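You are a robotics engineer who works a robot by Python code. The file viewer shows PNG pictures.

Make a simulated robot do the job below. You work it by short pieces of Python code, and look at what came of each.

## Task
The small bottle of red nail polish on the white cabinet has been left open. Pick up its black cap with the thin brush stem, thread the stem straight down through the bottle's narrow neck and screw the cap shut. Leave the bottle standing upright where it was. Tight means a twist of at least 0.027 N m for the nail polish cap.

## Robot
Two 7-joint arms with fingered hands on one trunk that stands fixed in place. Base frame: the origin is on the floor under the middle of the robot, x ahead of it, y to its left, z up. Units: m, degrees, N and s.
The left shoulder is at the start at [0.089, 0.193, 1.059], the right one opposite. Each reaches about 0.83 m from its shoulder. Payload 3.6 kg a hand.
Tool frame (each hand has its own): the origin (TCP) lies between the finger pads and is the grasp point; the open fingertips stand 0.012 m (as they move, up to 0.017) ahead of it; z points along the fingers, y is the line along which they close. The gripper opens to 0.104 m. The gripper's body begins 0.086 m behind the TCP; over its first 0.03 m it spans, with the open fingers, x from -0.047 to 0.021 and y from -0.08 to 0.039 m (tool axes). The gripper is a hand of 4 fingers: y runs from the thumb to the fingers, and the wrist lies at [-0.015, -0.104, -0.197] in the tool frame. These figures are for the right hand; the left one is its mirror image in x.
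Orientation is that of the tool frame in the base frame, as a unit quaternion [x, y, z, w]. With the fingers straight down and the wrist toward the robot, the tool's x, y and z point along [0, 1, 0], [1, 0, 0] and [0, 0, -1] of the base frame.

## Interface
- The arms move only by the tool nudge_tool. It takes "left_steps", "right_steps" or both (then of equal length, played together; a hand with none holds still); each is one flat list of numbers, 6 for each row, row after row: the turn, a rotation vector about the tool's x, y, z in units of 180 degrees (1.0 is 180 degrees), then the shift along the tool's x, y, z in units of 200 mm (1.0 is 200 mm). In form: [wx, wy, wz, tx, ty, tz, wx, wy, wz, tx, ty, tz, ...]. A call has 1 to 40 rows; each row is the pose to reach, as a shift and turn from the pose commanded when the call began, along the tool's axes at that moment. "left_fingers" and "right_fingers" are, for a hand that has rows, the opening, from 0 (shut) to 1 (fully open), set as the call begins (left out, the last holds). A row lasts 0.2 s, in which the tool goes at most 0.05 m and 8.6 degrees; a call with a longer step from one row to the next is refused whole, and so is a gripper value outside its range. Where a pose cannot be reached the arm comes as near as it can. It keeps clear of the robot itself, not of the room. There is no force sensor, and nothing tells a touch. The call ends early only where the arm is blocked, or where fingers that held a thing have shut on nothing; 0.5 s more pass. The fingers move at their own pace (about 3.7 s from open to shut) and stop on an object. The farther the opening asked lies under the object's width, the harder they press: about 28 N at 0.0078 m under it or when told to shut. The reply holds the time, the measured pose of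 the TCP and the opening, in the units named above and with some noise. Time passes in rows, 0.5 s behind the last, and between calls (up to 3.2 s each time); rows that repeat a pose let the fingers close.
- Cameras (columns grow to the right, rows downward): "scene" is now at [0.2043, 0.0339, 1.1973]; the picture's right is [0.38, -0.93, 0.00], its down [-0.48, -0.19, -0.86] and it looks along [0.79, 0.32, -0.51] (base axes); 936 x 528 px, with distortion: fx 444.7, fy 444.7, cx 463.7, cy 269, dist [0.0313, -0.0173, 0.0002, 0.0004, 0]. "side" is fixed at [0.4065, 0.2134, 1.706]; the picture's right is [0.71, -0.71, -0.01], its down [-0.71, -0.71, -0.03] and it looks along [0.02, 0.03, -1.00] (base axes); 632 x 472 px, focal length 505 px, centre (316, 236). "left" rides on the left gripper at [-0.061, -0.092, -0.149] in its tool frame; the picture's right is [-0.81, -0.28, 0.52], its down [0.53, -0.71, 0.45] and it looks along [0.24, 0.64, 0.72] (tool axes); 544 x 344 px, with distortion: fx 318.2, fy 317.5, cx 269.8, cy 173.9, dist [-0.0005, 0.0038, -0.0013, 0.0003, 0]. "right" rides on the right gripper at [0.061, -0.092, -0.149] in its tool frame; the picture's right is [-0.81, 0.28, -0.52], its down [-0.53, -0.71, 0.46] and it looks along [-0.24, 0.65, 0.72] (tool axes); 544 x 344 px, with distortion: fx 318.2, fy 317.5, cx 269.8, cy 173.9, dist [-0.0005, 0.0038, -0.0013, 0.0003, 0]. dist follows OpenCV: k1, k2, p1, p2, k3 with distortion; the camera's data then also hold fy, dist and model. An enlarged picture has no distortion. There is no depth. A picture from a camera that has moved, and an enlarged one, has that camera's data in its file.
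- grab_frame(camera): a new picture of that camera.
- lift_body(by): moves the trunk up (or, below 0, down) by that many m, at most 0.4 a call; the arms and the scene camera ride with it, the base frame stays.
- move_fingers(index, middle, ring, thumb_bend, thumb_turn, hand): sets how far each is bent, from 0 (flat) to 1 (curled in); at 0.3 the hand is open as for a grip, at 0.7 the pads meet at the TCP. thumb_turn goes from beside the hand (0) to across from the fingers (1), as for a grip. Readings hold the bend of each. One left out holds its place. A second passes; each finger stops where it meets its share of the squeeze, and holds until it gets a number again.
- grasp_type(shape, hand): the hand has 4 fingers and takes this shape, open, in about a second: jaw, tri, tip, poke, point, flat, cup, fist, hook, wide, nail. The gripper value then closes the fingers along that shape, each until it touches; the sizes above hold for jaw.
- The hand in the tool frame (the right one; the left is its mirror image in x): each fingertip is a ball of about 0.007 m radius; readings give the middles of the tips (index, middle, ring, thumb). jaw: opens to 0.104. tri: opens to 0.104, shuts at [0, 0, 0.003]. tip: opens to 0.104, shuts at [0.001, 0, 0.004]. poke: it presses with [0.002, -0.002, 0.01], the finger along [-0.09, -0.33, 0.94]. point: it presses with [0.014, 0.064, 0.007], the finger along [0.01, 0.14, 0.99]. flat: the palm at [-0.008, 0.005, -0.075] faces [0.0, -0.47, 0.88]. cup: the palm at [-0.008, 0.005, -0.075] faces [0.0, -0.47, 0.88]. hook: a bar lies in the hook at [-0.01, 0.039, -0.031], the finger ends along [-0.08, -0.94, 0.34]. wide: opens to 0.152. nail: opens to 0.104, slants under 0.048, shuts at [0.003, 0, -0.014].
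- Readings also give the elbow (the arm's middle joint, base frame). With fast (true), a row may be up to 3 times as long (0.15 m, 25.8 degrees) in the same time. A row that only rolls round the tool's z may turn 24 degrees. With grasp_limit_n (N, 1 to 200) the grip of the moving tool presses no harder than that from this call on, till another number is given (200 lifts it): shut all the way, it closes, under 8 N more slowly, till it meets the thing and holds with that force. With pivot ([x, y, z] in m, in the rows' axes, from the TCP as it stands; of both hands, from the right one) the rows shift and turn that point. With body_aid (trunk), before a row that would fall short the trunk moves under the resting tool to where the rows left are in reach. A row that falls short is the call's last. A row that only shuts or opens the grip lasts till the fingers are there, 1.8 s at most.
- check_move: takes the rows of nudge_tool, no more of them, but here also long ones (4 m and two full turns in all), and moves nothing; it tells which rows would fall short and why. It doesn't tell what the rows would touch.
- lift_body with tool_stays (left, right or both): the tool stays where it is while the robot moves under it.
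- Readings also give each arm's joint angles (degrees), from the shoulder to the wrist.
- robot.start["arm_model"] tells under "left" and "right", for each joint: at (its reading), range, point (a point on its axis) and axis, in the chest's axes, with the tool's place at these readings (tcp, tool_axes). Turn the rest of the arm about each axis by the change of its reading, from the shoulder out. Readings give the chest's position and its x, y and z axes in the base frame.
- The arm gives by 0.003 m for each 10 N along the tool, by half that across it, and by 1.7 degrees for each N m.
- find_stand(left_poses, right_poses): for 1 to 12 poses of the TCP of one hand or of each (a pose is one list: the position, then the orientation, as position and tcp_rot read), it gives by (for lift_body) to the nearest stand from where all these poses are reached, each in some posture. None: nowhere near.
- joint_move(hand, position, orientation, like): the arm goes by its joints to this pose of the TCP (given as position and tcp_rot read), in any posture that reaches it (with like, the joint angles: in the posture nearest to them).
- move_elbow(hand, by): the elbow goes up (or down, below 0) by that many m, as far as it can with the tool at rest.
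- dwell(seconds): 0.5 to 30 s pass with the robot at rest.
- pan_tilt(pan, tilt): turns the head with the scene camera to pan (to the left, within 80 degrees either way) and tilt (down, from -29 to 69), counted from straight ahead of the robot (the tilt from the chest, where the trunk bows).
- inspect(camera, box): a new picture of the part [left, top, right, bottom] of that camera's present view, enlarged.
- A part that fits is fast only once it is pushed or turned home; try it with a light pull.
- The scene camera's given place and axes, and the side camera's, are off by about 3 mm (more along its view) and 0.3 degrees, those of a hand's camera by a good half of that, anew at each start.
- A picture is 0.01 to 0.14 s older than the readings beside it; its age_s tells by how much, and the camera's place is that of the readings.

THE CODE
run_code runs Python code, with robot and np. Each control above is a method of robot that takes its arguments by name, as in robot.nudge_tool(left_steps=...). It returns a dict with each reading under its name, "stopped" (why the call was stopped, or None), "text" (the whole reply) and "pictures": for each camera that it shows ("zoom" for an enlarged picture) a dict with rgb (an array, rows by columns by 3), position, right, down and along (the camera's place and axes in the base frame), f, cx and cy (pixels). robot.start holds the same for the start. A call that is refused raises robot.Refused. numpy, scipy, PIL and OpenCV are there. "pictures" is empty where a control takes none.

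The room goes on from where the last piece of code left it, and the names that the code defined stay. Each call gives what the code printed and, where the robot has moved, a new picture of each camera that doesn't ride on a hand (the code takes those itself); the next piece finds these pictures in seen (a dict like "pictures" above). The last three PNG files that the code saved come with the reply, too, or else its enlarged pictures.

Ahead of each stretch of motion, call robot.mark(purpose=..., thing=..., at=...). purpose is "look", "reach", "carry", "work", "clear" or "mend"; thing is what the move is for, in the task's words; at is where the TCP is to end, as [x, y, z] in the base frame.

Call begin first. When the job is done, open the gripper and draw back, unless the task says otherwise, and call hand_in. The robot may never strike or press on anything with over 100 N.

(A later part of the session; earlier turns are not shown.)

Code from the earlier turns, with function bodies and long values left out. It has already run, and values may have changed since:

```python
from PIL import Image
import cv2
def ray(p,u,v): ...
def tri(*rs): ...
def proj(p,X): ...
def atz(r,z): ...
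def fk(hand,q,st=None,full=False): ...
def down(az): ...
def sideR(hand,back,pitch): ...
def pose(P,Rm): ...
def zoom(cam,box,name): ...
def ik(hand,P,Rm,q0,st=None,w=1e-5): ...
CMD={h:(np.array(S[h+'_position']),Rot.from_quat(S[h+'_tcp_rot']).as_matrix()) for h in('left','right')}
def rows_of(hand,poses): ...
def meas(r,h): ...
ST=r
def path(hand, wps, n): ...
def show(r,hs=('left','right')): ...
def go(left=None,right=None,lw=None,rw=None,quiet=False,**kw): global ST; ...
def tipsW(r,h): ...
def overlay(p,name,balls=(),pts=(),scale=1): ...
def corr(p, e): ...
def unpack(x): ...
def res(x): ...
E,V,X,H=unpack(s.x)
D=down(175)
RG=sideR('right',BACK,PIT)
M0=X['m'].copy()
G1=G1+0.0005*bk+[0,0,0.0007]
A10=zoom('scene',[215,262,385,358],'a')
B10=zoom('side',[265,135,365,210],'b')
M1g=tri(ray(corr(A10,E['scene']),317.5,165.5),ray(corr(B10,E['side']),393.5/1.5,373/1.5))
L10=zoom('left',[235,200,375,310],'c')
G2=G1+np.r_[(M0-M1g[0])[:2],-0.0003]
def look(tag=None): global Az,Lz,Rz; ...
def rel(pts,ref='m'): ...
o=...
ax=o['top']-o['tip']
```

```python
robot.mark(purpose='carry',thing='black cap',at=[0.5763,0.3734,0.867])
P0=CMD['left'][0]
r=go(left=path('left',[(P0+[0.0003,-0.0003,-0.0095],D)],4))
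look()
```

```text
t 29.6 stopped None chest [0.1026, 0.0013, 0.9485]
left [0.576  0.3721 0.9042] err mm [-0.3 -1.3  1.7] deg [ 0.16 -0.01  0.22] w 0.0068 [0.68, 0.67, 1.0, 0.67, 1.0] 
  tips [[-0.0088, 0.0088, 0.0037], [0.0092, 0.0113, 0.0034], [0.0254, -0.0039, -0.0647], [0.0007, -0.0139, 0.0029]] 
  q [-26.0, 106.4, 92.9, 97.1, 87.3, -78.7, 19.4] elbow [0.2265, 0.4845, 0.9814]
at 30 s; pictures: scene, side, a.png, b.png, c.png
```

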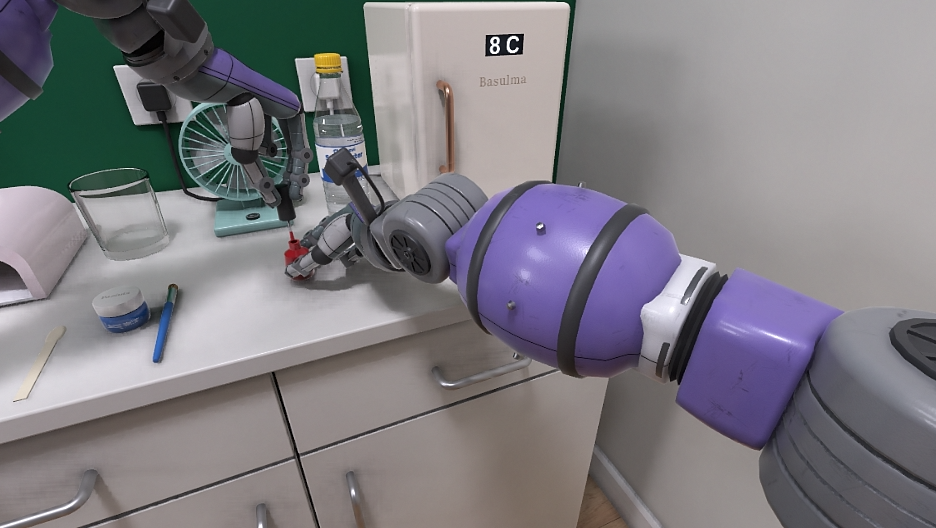

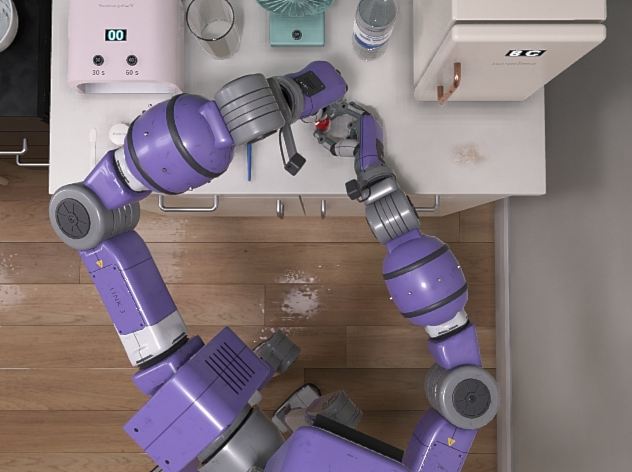

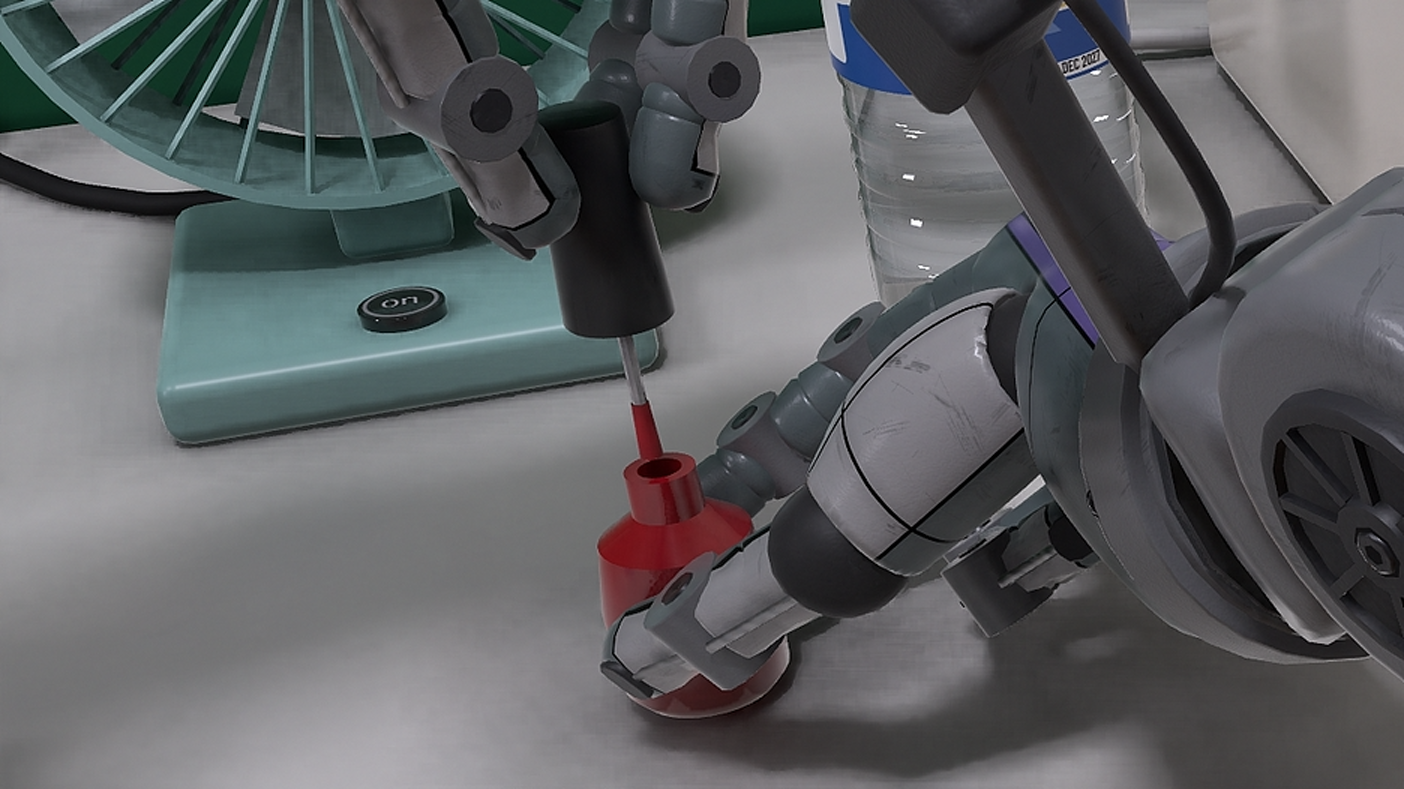

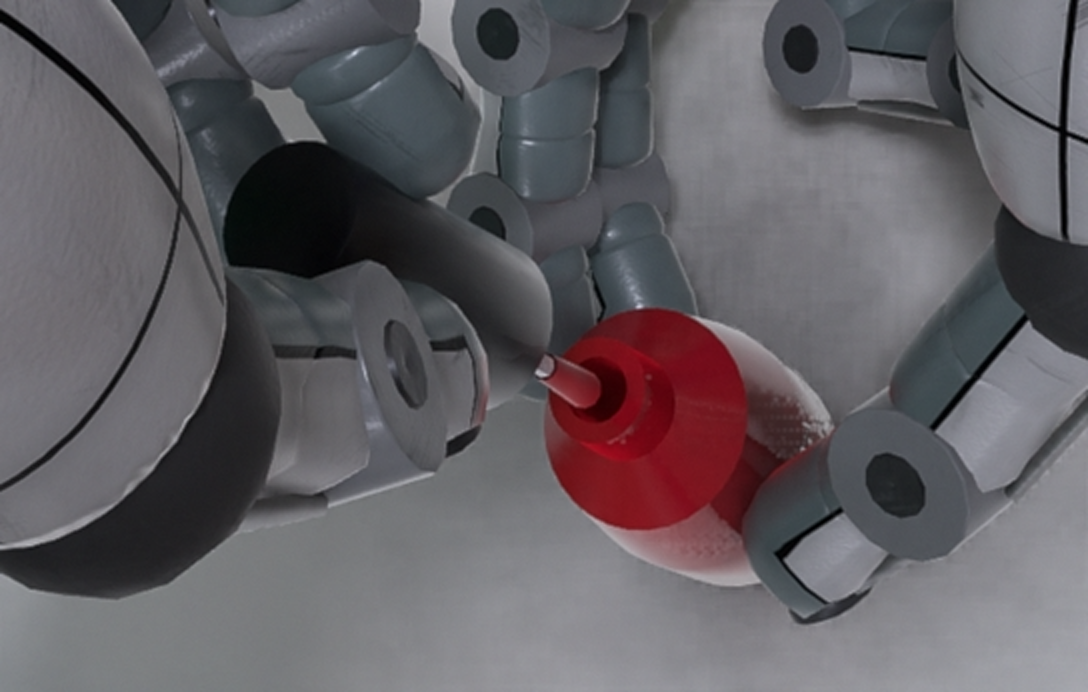

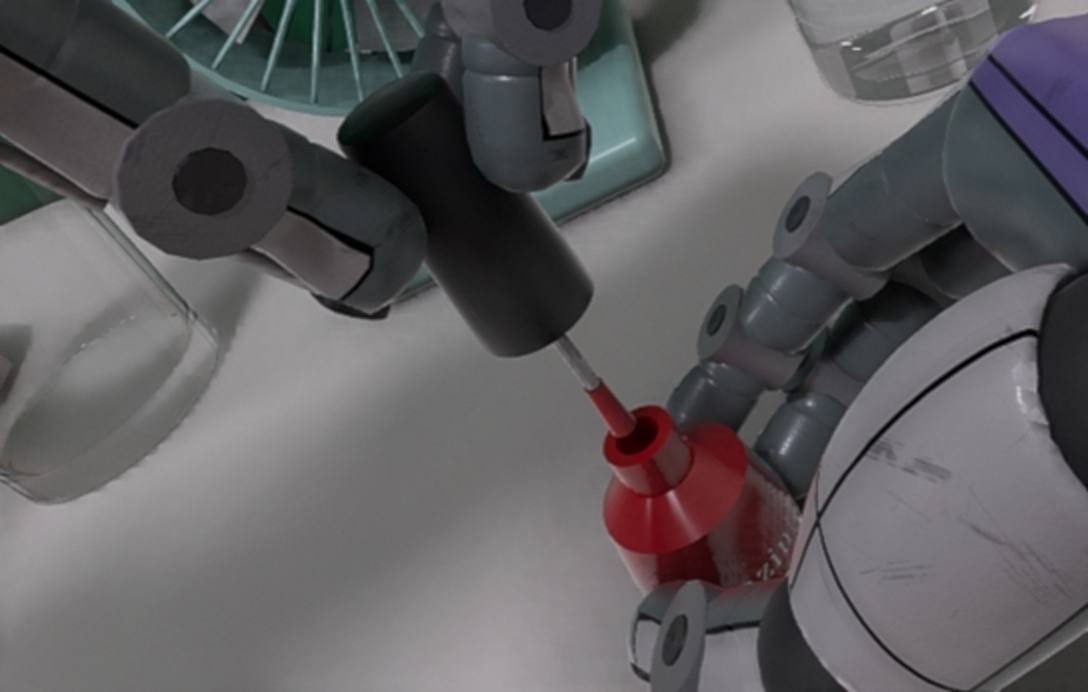

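```python
o,sh=rel({'m':[(659,467.5),(596,391),(637,436)],'tip':[(652,456),(585,392),(625,429)],'bt':[(640.5,403),(546.5,367),(594,387)],'top':[(579,115),(290,212),(391,110)]})
d=o['m']-(o['tip']+o['bt'])/2;print(d)
assert np.linalg.norm(d[:2])<0.0015
P0=CMD['left'][0];dd=np.r_[d[:2],0]
r=go(left=path('left',[(P0+dd*1.3,D),(P0+dd+[0,0,-0.012],D),(P0+dd+[0,0,-0.023],D)],10))
look()
```

```text
m [0.5765 0.3728 0.8455] [0.0011 0.0008 0.0014]
m [ 0.  0. -0.] [0. 0. 0.]
tip [-0.6  0.5  2.4] [0.1 0.1 0.1]
bt [-0.7  0.2 12.7] [0.  0.1 0.1]
top [-0.3  0.2 64.2] [0.5 0.2 0.5]
[ 0.0006 -0.0004 -0.0076]
t 32.1 stopped None chest [0.1025, 0.0013, 0.9485]
left [0.5772 0.373  0.8806] err mm [ 0.3 -0.   1.1] deg [ 0.08 -0.08  0.22] w 0.0068 [0.68, 0.67, 1.0, 0.67, 1.0] 
  tips [[-0.0088, 0.0088, 0.0037], [0.0092, 0.0113, 0.0034], [0.0254, -0.0039, -0.0647], [0.0007, -0.0139, 0.0029]] 
  q [-27.6, 104.7, 91.0, 99.5, 86.2, -75.3, 20.4] elbow [0.2175, 0.486, 0.9744]
at 32 s; pictures: scene, side, a.png, b.png, c.png
```

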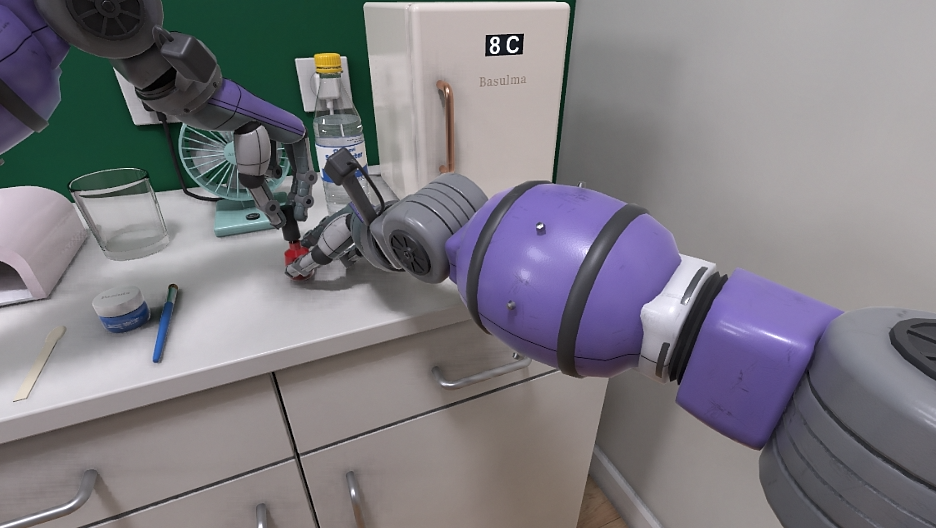

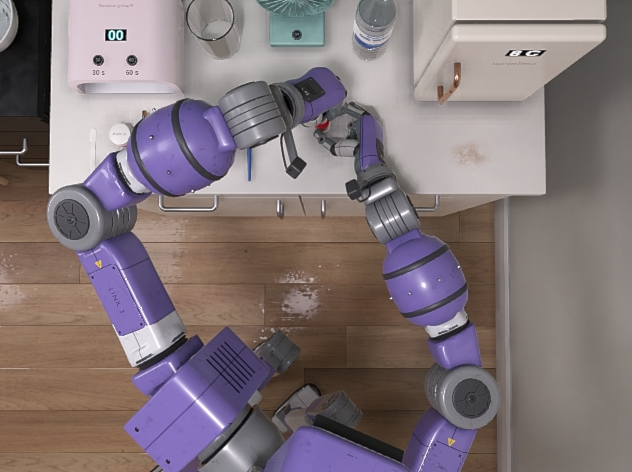

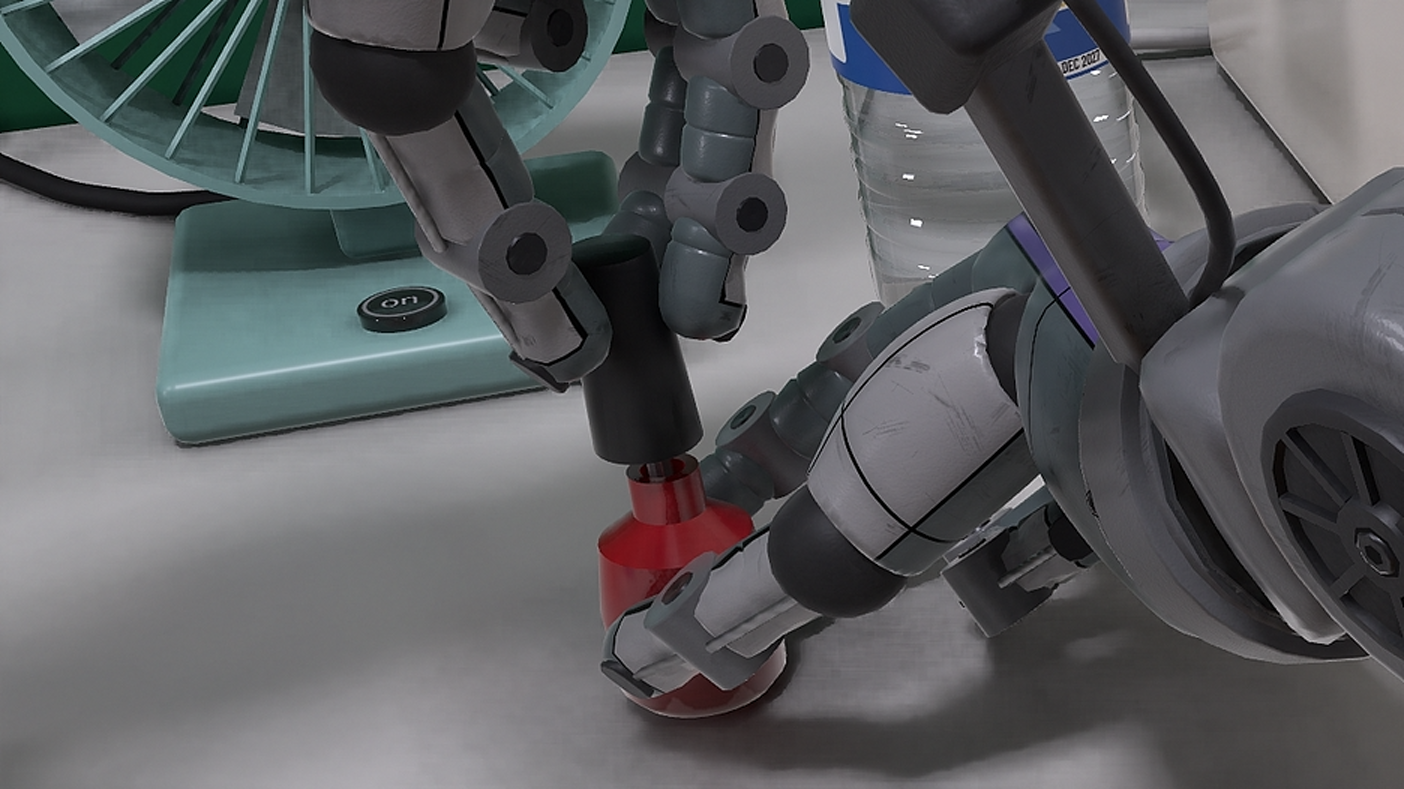

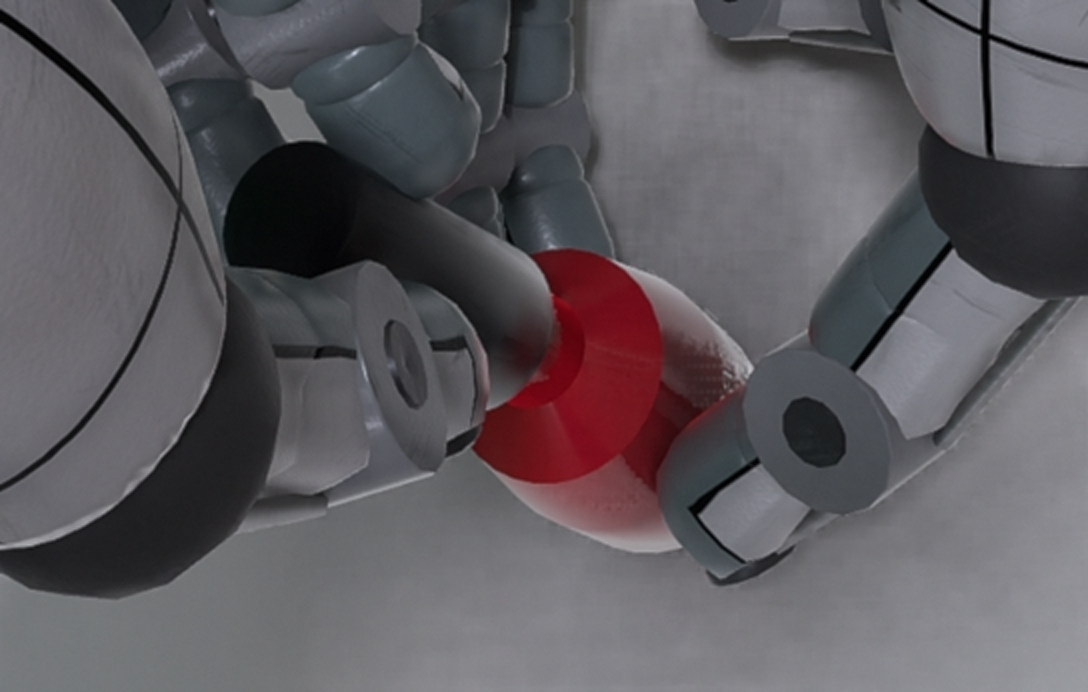

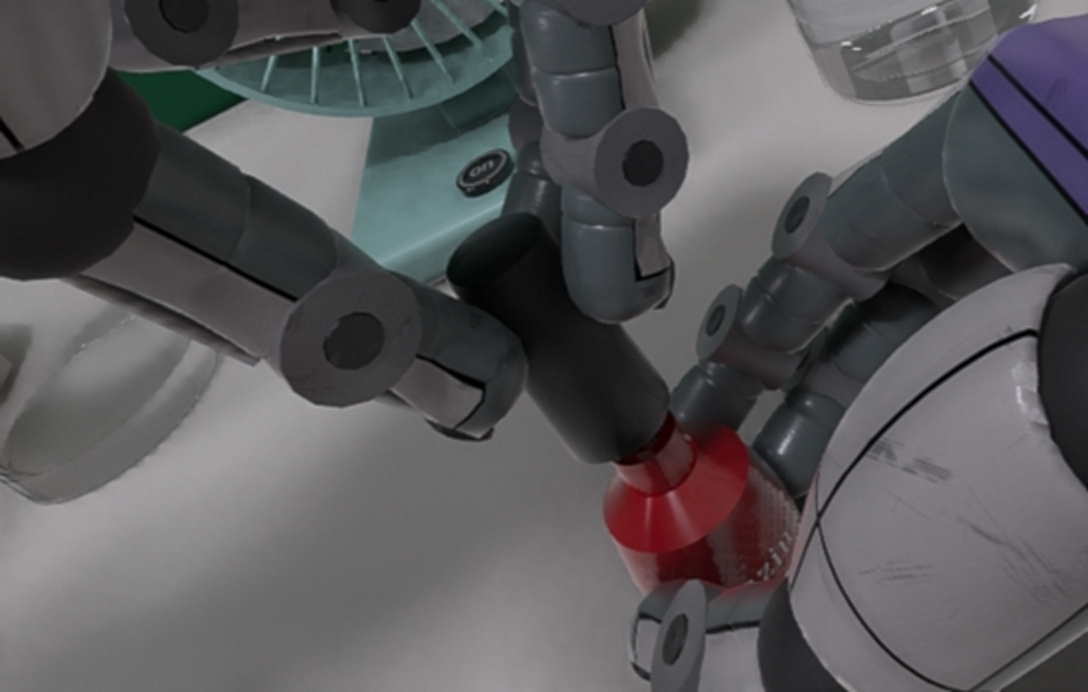

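```python
MS=atz(ray(Az,(661+.5)/1.5-.5,(467.5+.5)/1.5-.5),0.8445);MR=atz(ray(Rz,(638+.5)/2-.5,(436+.5)/2-.5),0.8445)
As0=dict(Az);Rs0=dict(Rz)
from scipy.ndimage import map_coordinates
def rim(p,Mx):
    # height (mm, over the mouth) of the cap's near lower rim: where black turns to red
    t=p['position']-Mx;t[2]=0;t/=np.linalg.norm(t);zs=np.arange(0.008,-0.016,-0.00005)
    uv=np.array([proj(p,Mx+0.00875*t+[0,0,z]) for z in zs]);im=p['rgb'].astype(float)
    v=map_coordinates(im[...,0]-im[...,1],[uv[:,1],uv[:,0]],order=1)
    return [round(float(zs[np.argmax(v>th)]*1e3),2) for th in(15,25,40)]
def look2():
    look()
    a=dict(As0);a['rgb']=Az['rgb'];b=dict(Rs0);b['rgb']=Rz['rgb']
    print('rim',rim(a,MS),rim(b,MR),'cmd z',CMD['left'][0][2],'scene cam',Az['position']-As0['position'])
print(rim(Az,MS),rim(Rz,MR))
Lref=Lz
P0=CMD['left'][0]
r=go(left=path('left',[(P0+[0.0002,-0.0003,-0.009],D)],6))
look2()
```

```text
[4.85, 1.65, 1.25] [4.75, 3.55, 1.15]
t 33.8 stopped None chest [0.1025, 0.0013, 0.9485]
left [0.5761 0.3729 0.8709] err mm [-1.   0.2  0.4] deg [ 0.16 -0.01  0.22] w 0.006 [0.68, 0.67, 1.0, 0.68, 1.0] 
  tips [[-0.0088, 0.0088, 0.0037], [0.0092, 0.0113, 0.0034], [0.0254, -0.0039, -0.0647], [0.0011, -0.0115, 0.0032]] 
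  q [-28.3, 104.2, 90.2, 100.2, 85.7, -74.0, 20.7] elbow [0.2168, 0.4881, 0.9726]
rim [-4.4, -4.75, -6.95] [-0.85, -3.05, -6.65] cmd z 0.8705 scene cam [ 0.     -0.0001  0.    ]
at 34 s; pictures: scene, side, a.png, b.png, c.png
```

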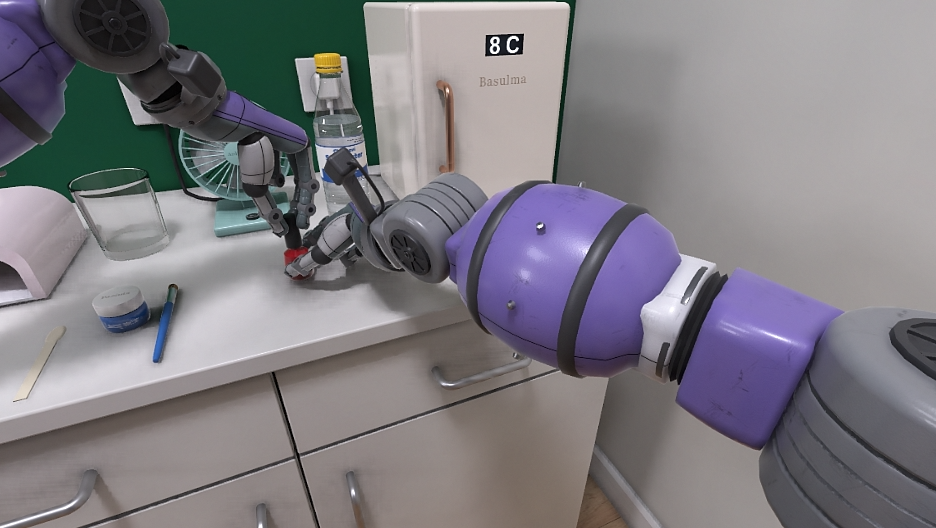

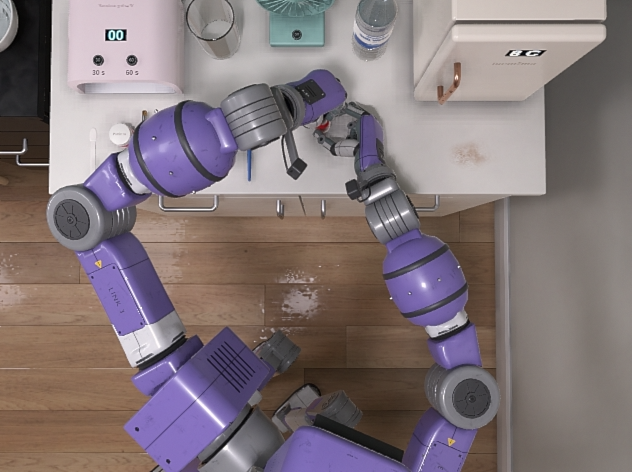

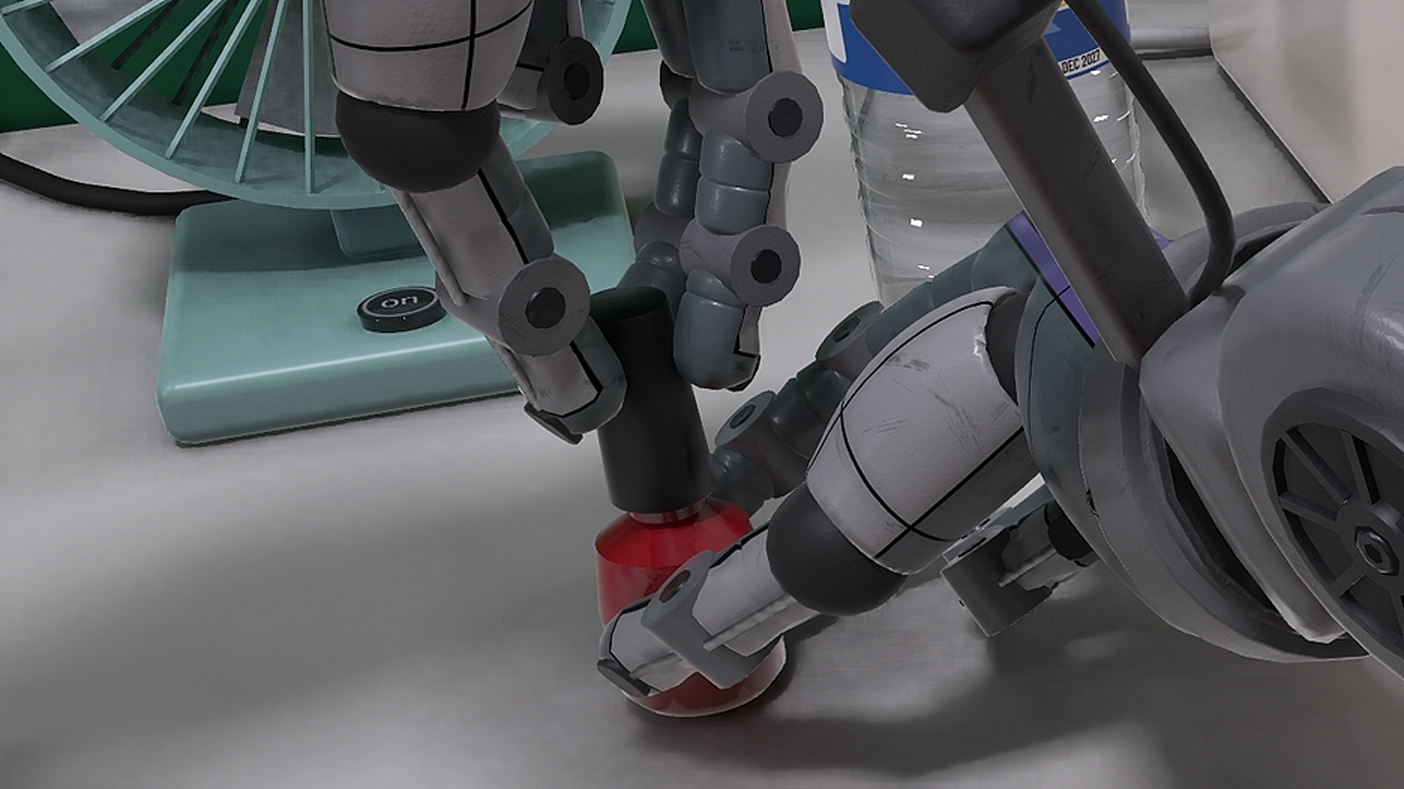

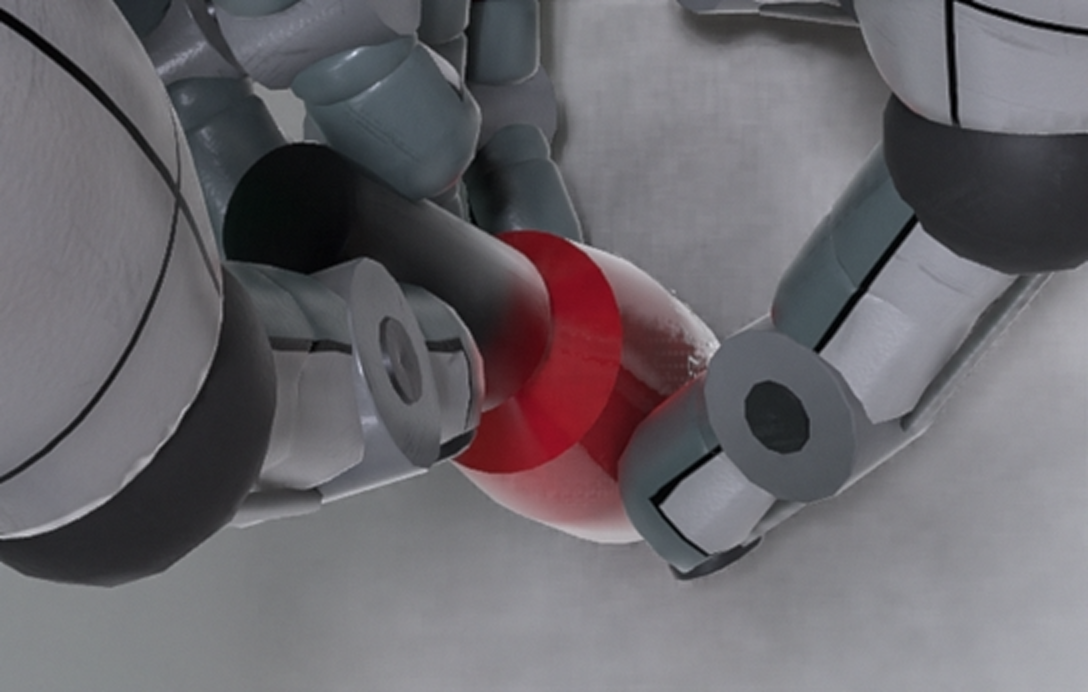

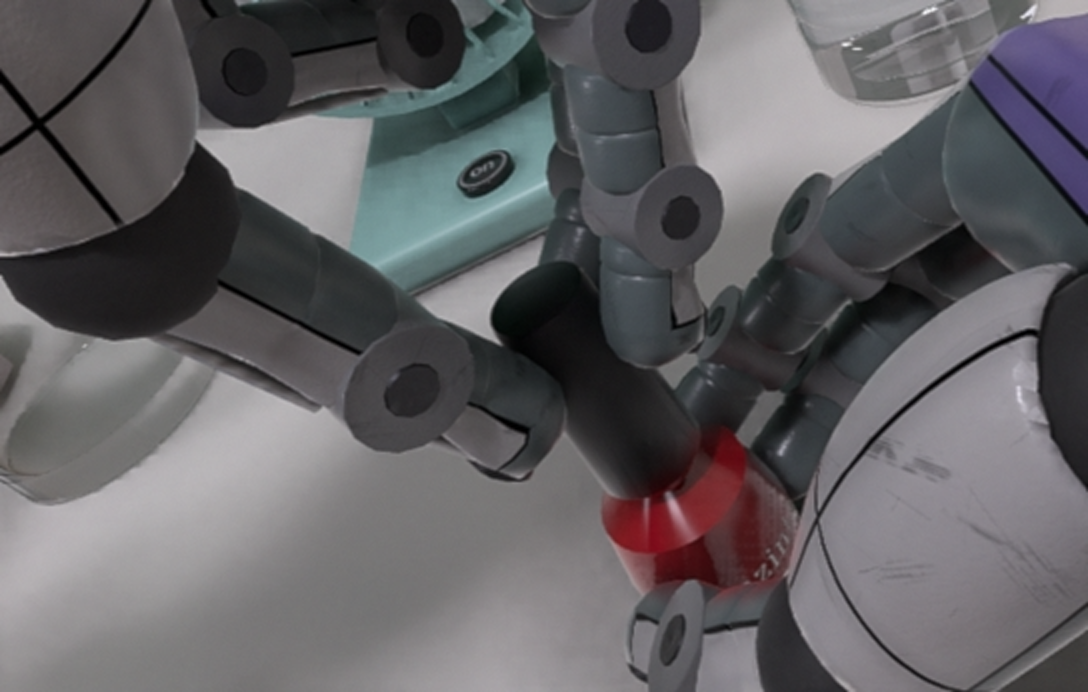

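```python
robot.mark(purpose='work',thing='black cap',at=[0.577,0.3727,0.868])
P0=CMD['left'][0]
r=go(left=path('left',[(P0+[0,0,-0.002],D)],3))
look2()
PIV=np.array([0.0003,0.0006,0])
def turn(az0,az1,dz=0,n=None):
    P0,R0=CMD['left'];c0=P0+R0@PIV;n=n or max(3,int(abs(az1-az0)/9)+1);out=[]
    for i in range(1,n+1):
        s=0.5-0.5*np.cos(np.pi*i/n);Rm=down(az0+(az1-az0)*s);out.append((c0-Rm@PIV+[0,0,dz*s],Rm))
    return out
print(robot.check_move(left_steps=rows_of('left',turn(175,70)))['text'])
print(robot.check_move(left_steps=rows_of('left',turn(175,215)))['text'])
```

```text
t 34.7 stopped None chest [0.1025, 0.0013, 0.9485]
left [0.5771 0.3722 0.869 ] err mm [-0.  -0.5  0.5] deg [ 0.08 -0.08  0.22] w 0.0061 [0.68, 0.67, 1.0, 0.68, 1.0] 
  tips [[-0.0088, 0.0088, 0.0037], [0.0092, 0.0113, 0.0034], [0.0254, -0.0039, -0.0647], [0.0011, -0.0115, 0.0032]] 
  q [-28.4, 104.3, 90.1, 100.1, 85.6, -73.7, 20.7] elbow [0.2168, 0.4881, 0.9726]
rim [-4.9, -5.15, -7.25] [-1.4, -3.45, -6.75] cmd z 0.8685 scene cam [ 0. -0.  0.]
every row is in reach
left fingertips at the last pose, as now bent (base frame): [[0.566, 0.367, 0.865], [0.582, 0.359, 0.865], [0.602, 0.368, 0.934], [0.583, 0.384, 0.866]]
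every row is in reach
left fingertips at the last pose, as now bent (base frame): [[0.59, 0.369, 0.865], [0.581, 0.385, 0.865], [0.56, 0.39, 0.934], [0.567, 0.365, 0.866]]
at 35 s; pictures: scene, side, a.png, b.png, c.png
```

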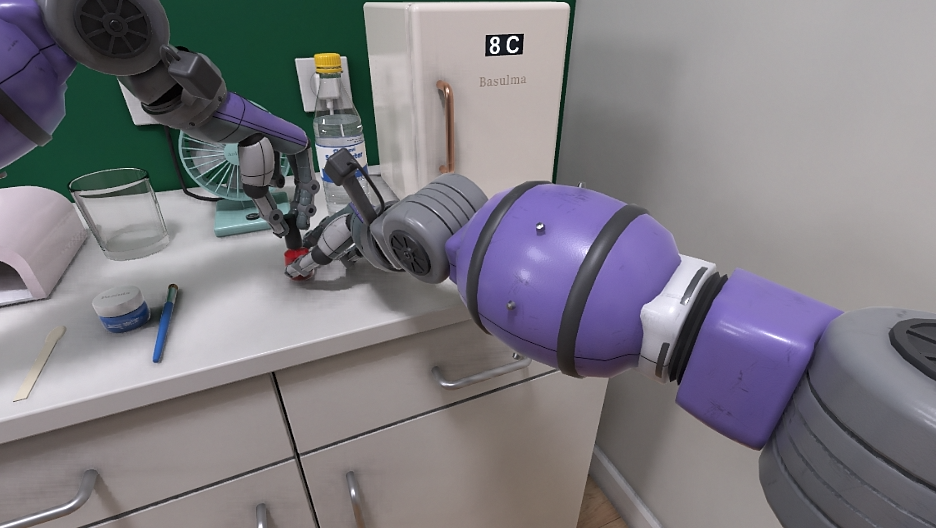

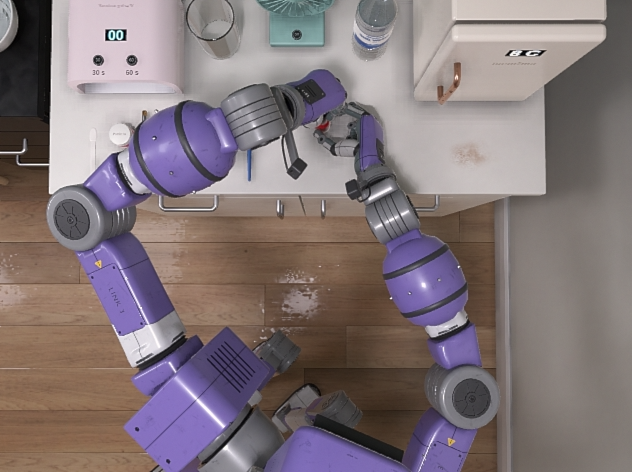

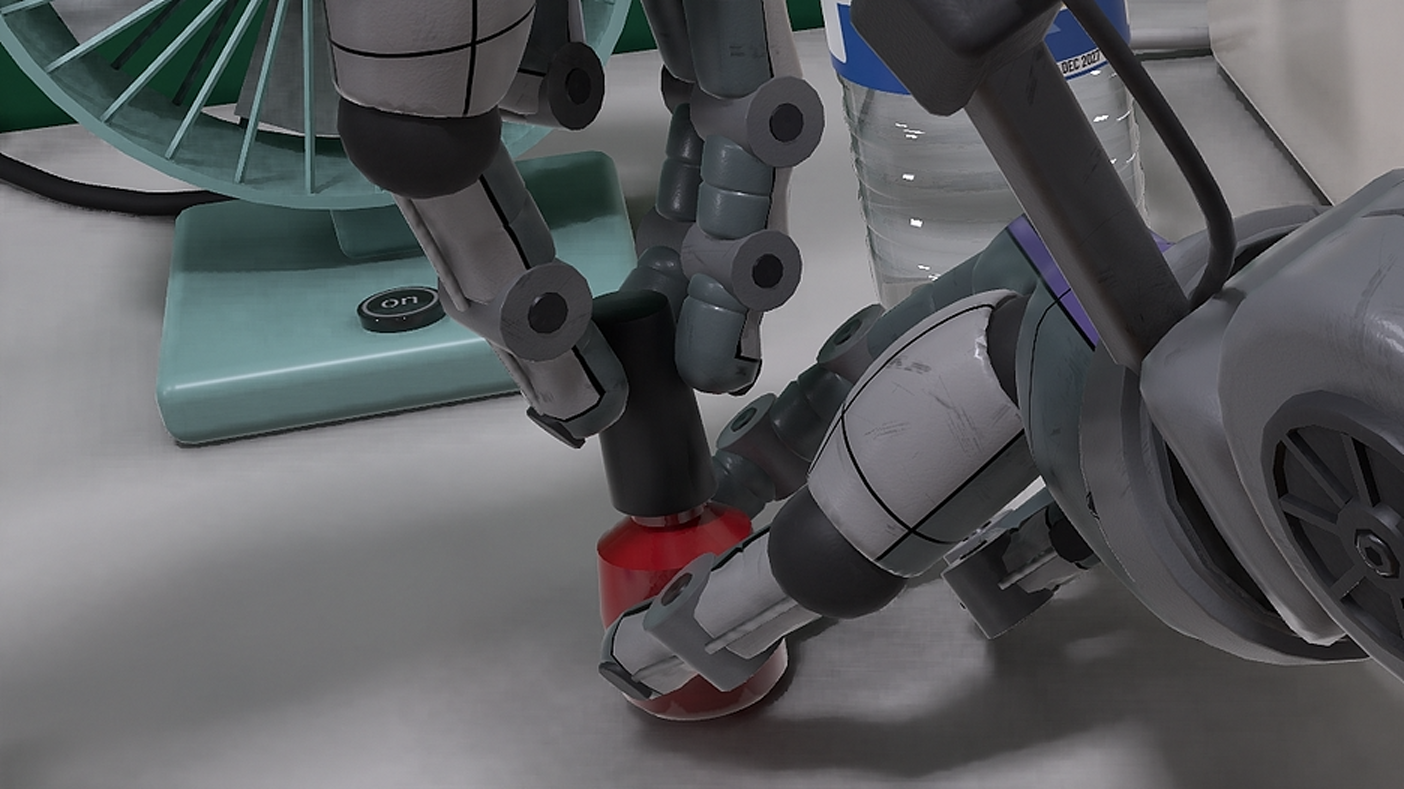

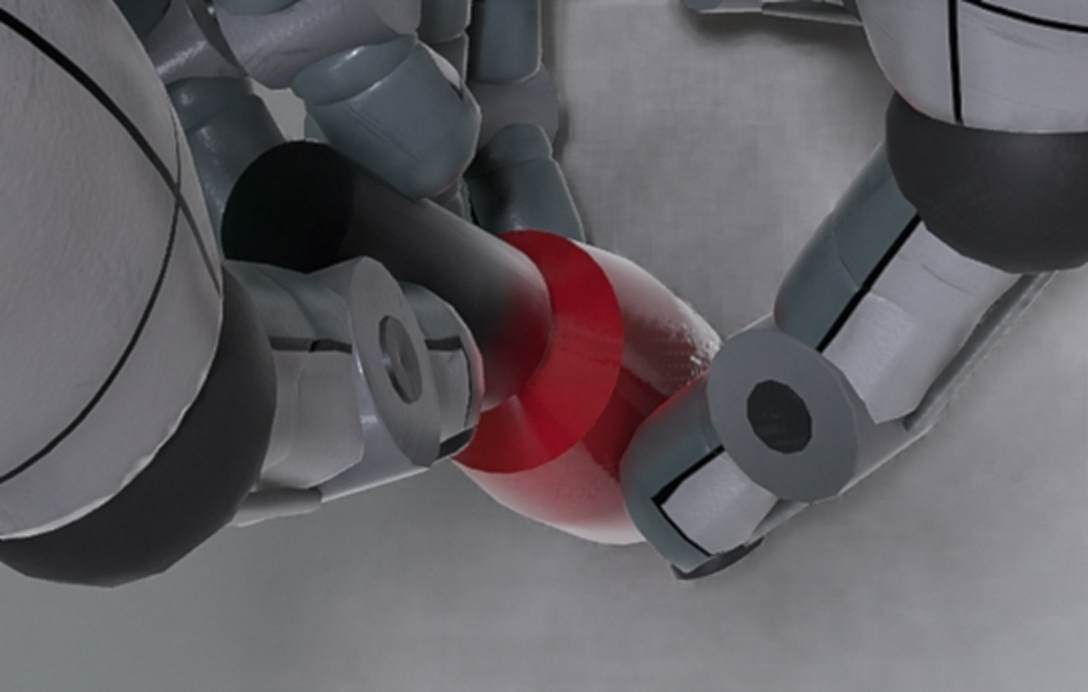

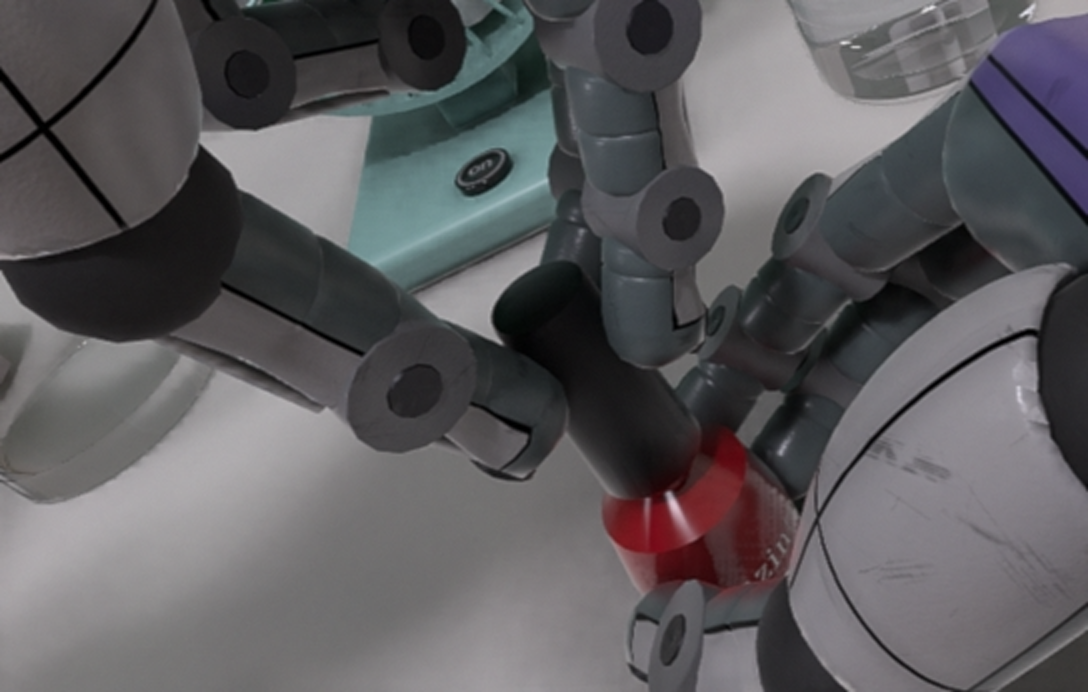

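```python
LOG=[]
def look3(tag):
    global Az,Lz,Rz
    Az=corr(zoom('scene',[190,168,410,292],'a'),E['scene']);Lz=corr(zoom('left',[235,200,375,310],'b'),E['left']);Rz=corr(zoom('right',[195,155,315,275],'c'),E['right'])
    LOG.append((tag,Az,Lz,Rz,ST))
    a=dict(As0);a['rgb']=Az['rgb'];print(tag,'rim',rim(Az,MS),'cmd',CMD['left'][0],'cam',Az['position']-As0['position'])
    overlay(Az,'a',scale=1.5);overlay(Lz,'b',scale=2)
    Image.fromarray(np.hstack([cv2.resize(x[3]['rgb'][:,90:460],None,fx=2,fy=2,interpolation=cv2.INTER_CUBIC) for x in LOG[-2:]])).save('c.png')
look3('seated')
robot.mark(purpose='work',thing='black cap',at=[0.577,0.373,0.868])
r=go(left=turn(175,80,-0.0007,14))
look3('turn1')
```

```text
seated rim [-4.95, -5.15, -6.7] cmd [0.5771 0.3727 0.8685] cam [ 0. -0.  0.]
t 37.8 stopped None chest [0.1024, -0.0001, 0.9474]
left [0.5776 0.3734 0.8681] err mm [ 0.  -0.2  0.3] deg [-0.36 -0.2  -0.1 ] w 0.0072 [0.68, 0.66, 1.0, 0.67, 1.0] 
  tips [[-0.0088, 0.0088, 0.0037], [0.0081, 0.011, 0.004], [0.0254, -0.0039, -0.0647], [0.0, -0.0118, 0.0038]] 
  q [-34.7, 130.8, 92.6, 42.2, 125.2, -112.7, -94.3] elbow [0.3363, 0.4089, 0.9882]
turn1 rim [-6.75, -7.3, -9.35] cmd [0.5776 0.3736 0.8678] cam [ 0.0003 -0.0001 -0.001 ]
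at 38 s; pictures: scene, side, a.png, b.png, c.png
```

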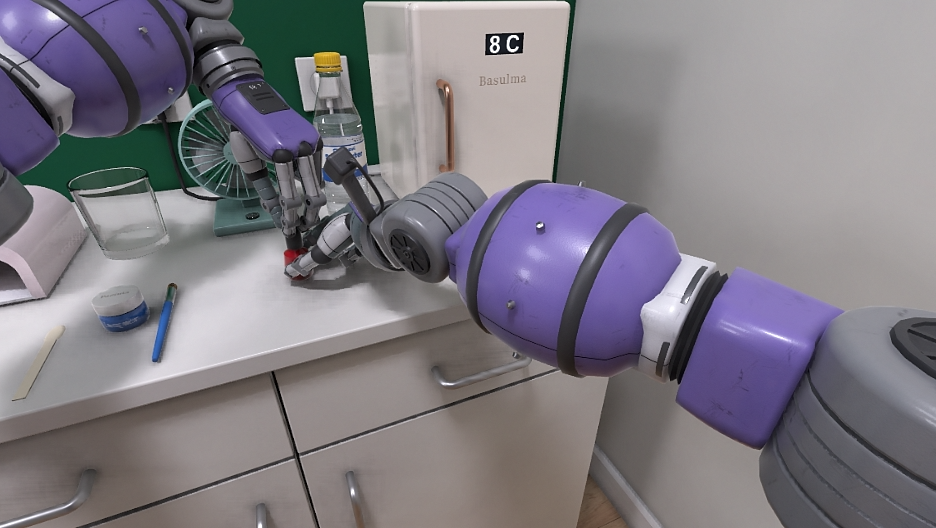

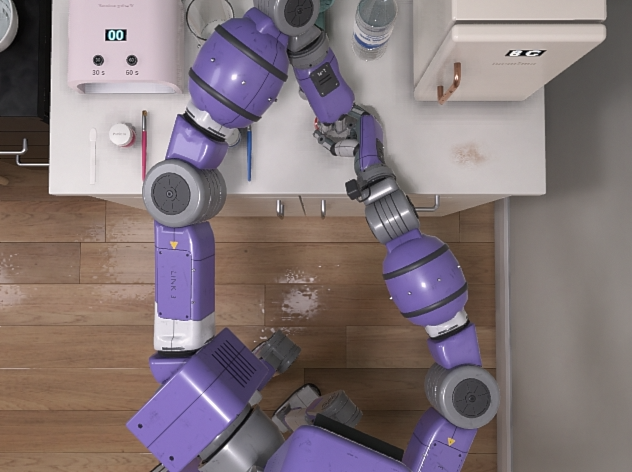

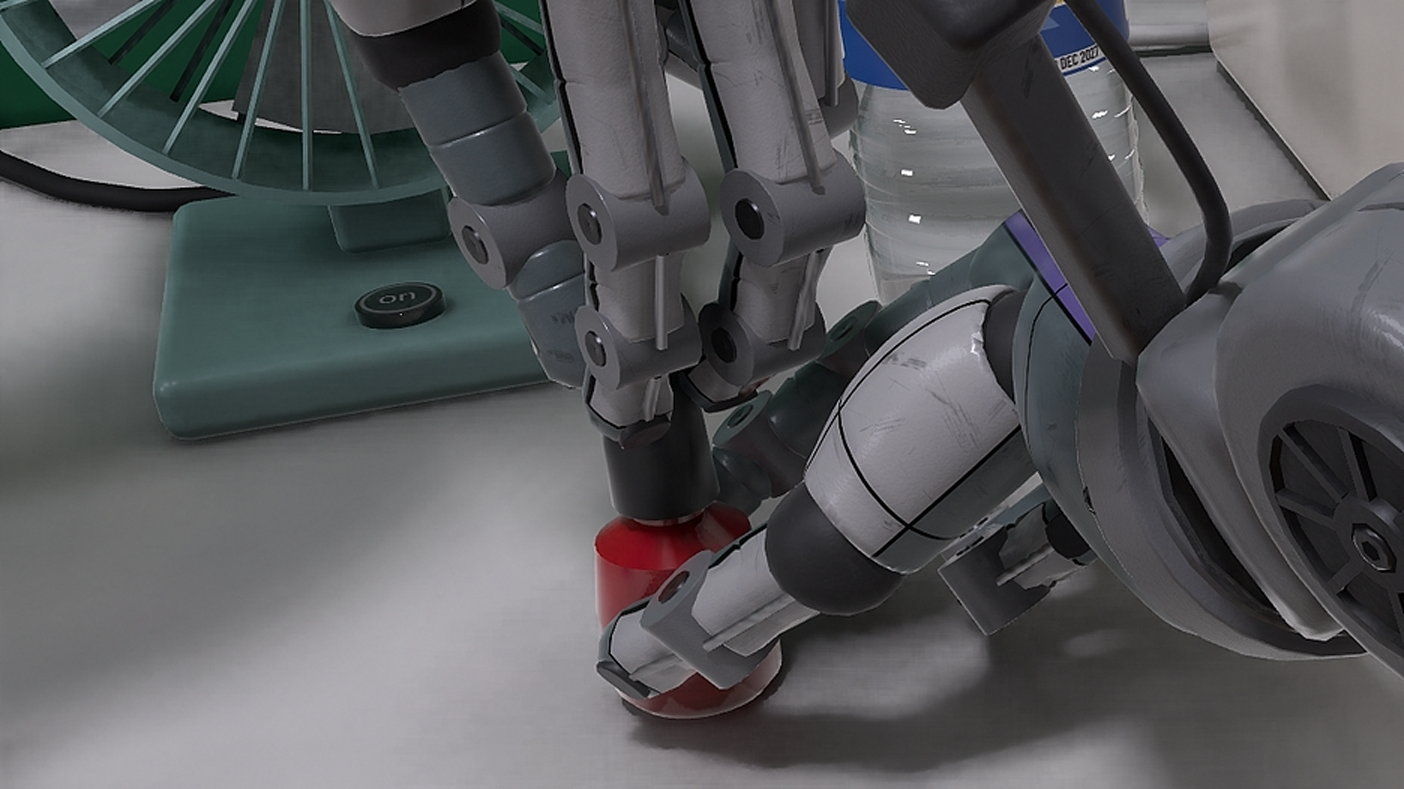

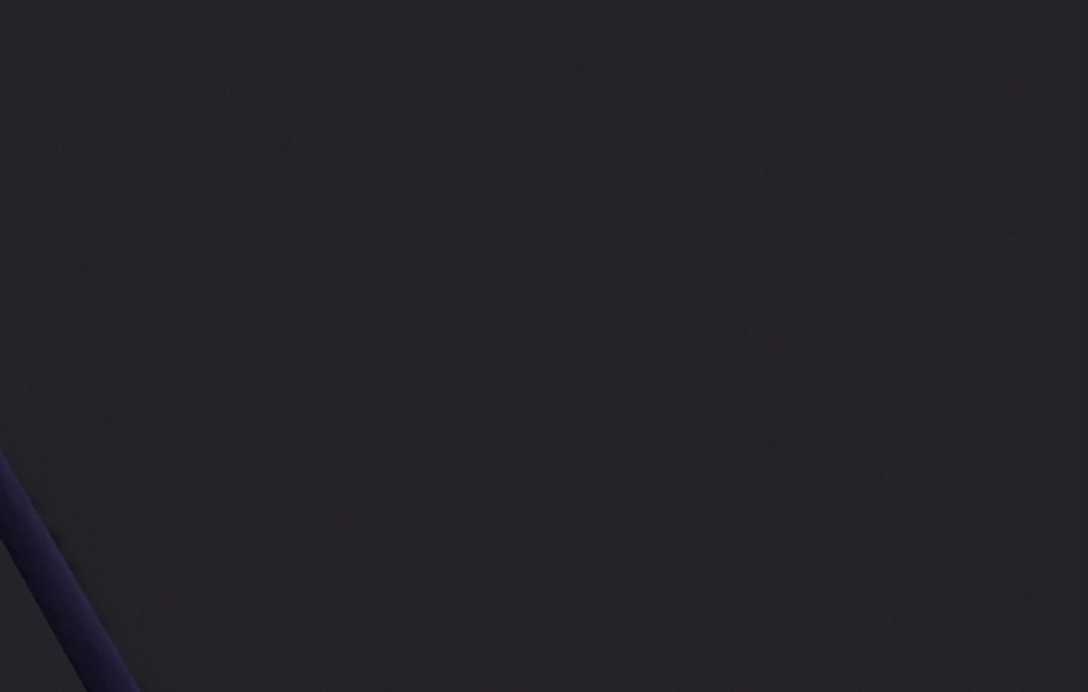

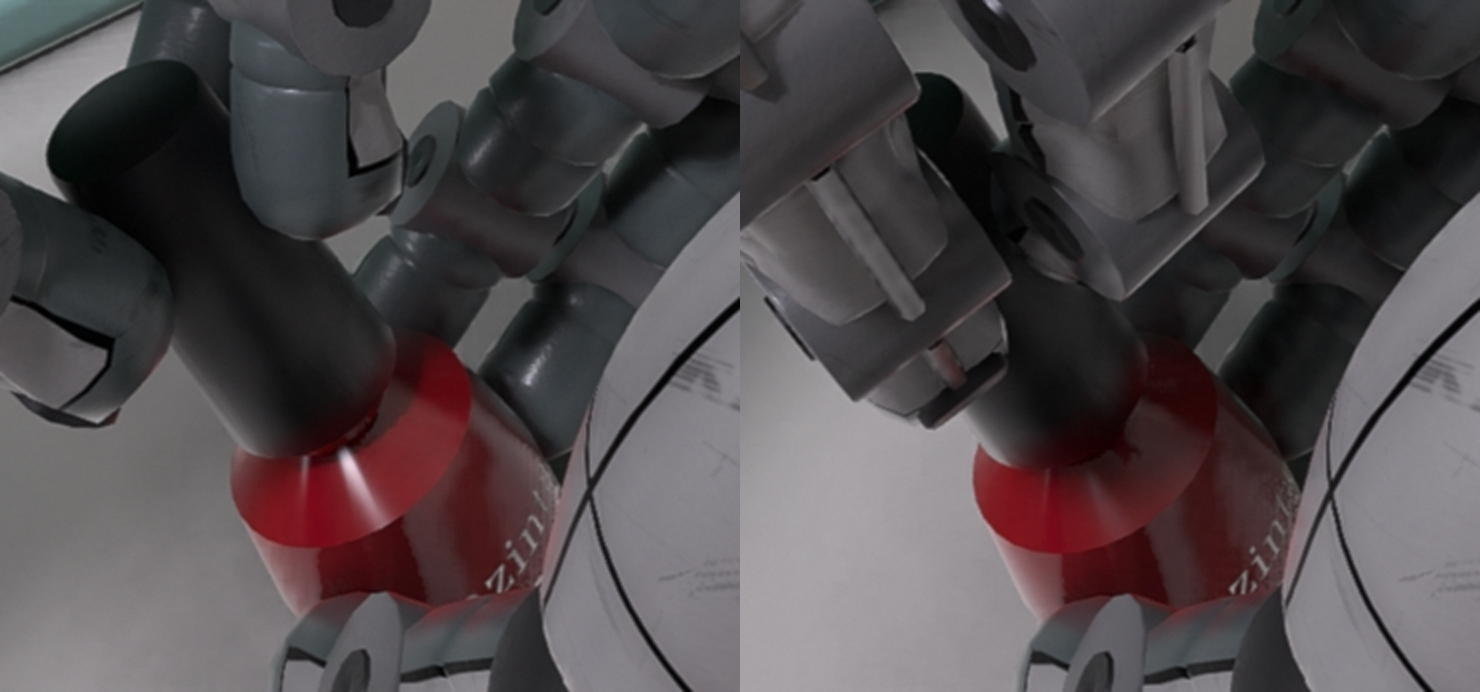

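```python
robot.mark(purpose='reach',thing='black cap',at=[0.577,0.373,0.868])
r=go(left=[CMD['left']]*2+turn(80,197,0.0005,13),lw=0.022)
look3('back1')
```

```text
t 42.0 stopped None chest [0.1034, 0.0002, 0.9493]
left [0.5765 0.3712 0.868 ] err mm [-0.8 -1.3 -0.3] deg [-0.09 -0.5   0.15] w 0.021 [0.61, 0.61, 0.95, 0.62, 1.0] 
  tips [[-0.0097, 0.0178, 0.0042], [0.0074, 0.0178, 0.0043], [0.0248, -0.0069, -0.0547], [0.0003, -0.019, 0.0025]] 
  q [-26.4, 106.5, 87.5, 105.6, 73.2, -81.5, 48.7] elbow [0.2279, 0.4839, 0.979]
back1 rim [-6.75, -7.5, -8.8] cmd [0.5773 0.3725 0.8683] cam [-0.0002 -0.      0.0006]
at 42 s; pictures: scene, side, a.png, b.png, c.png
```

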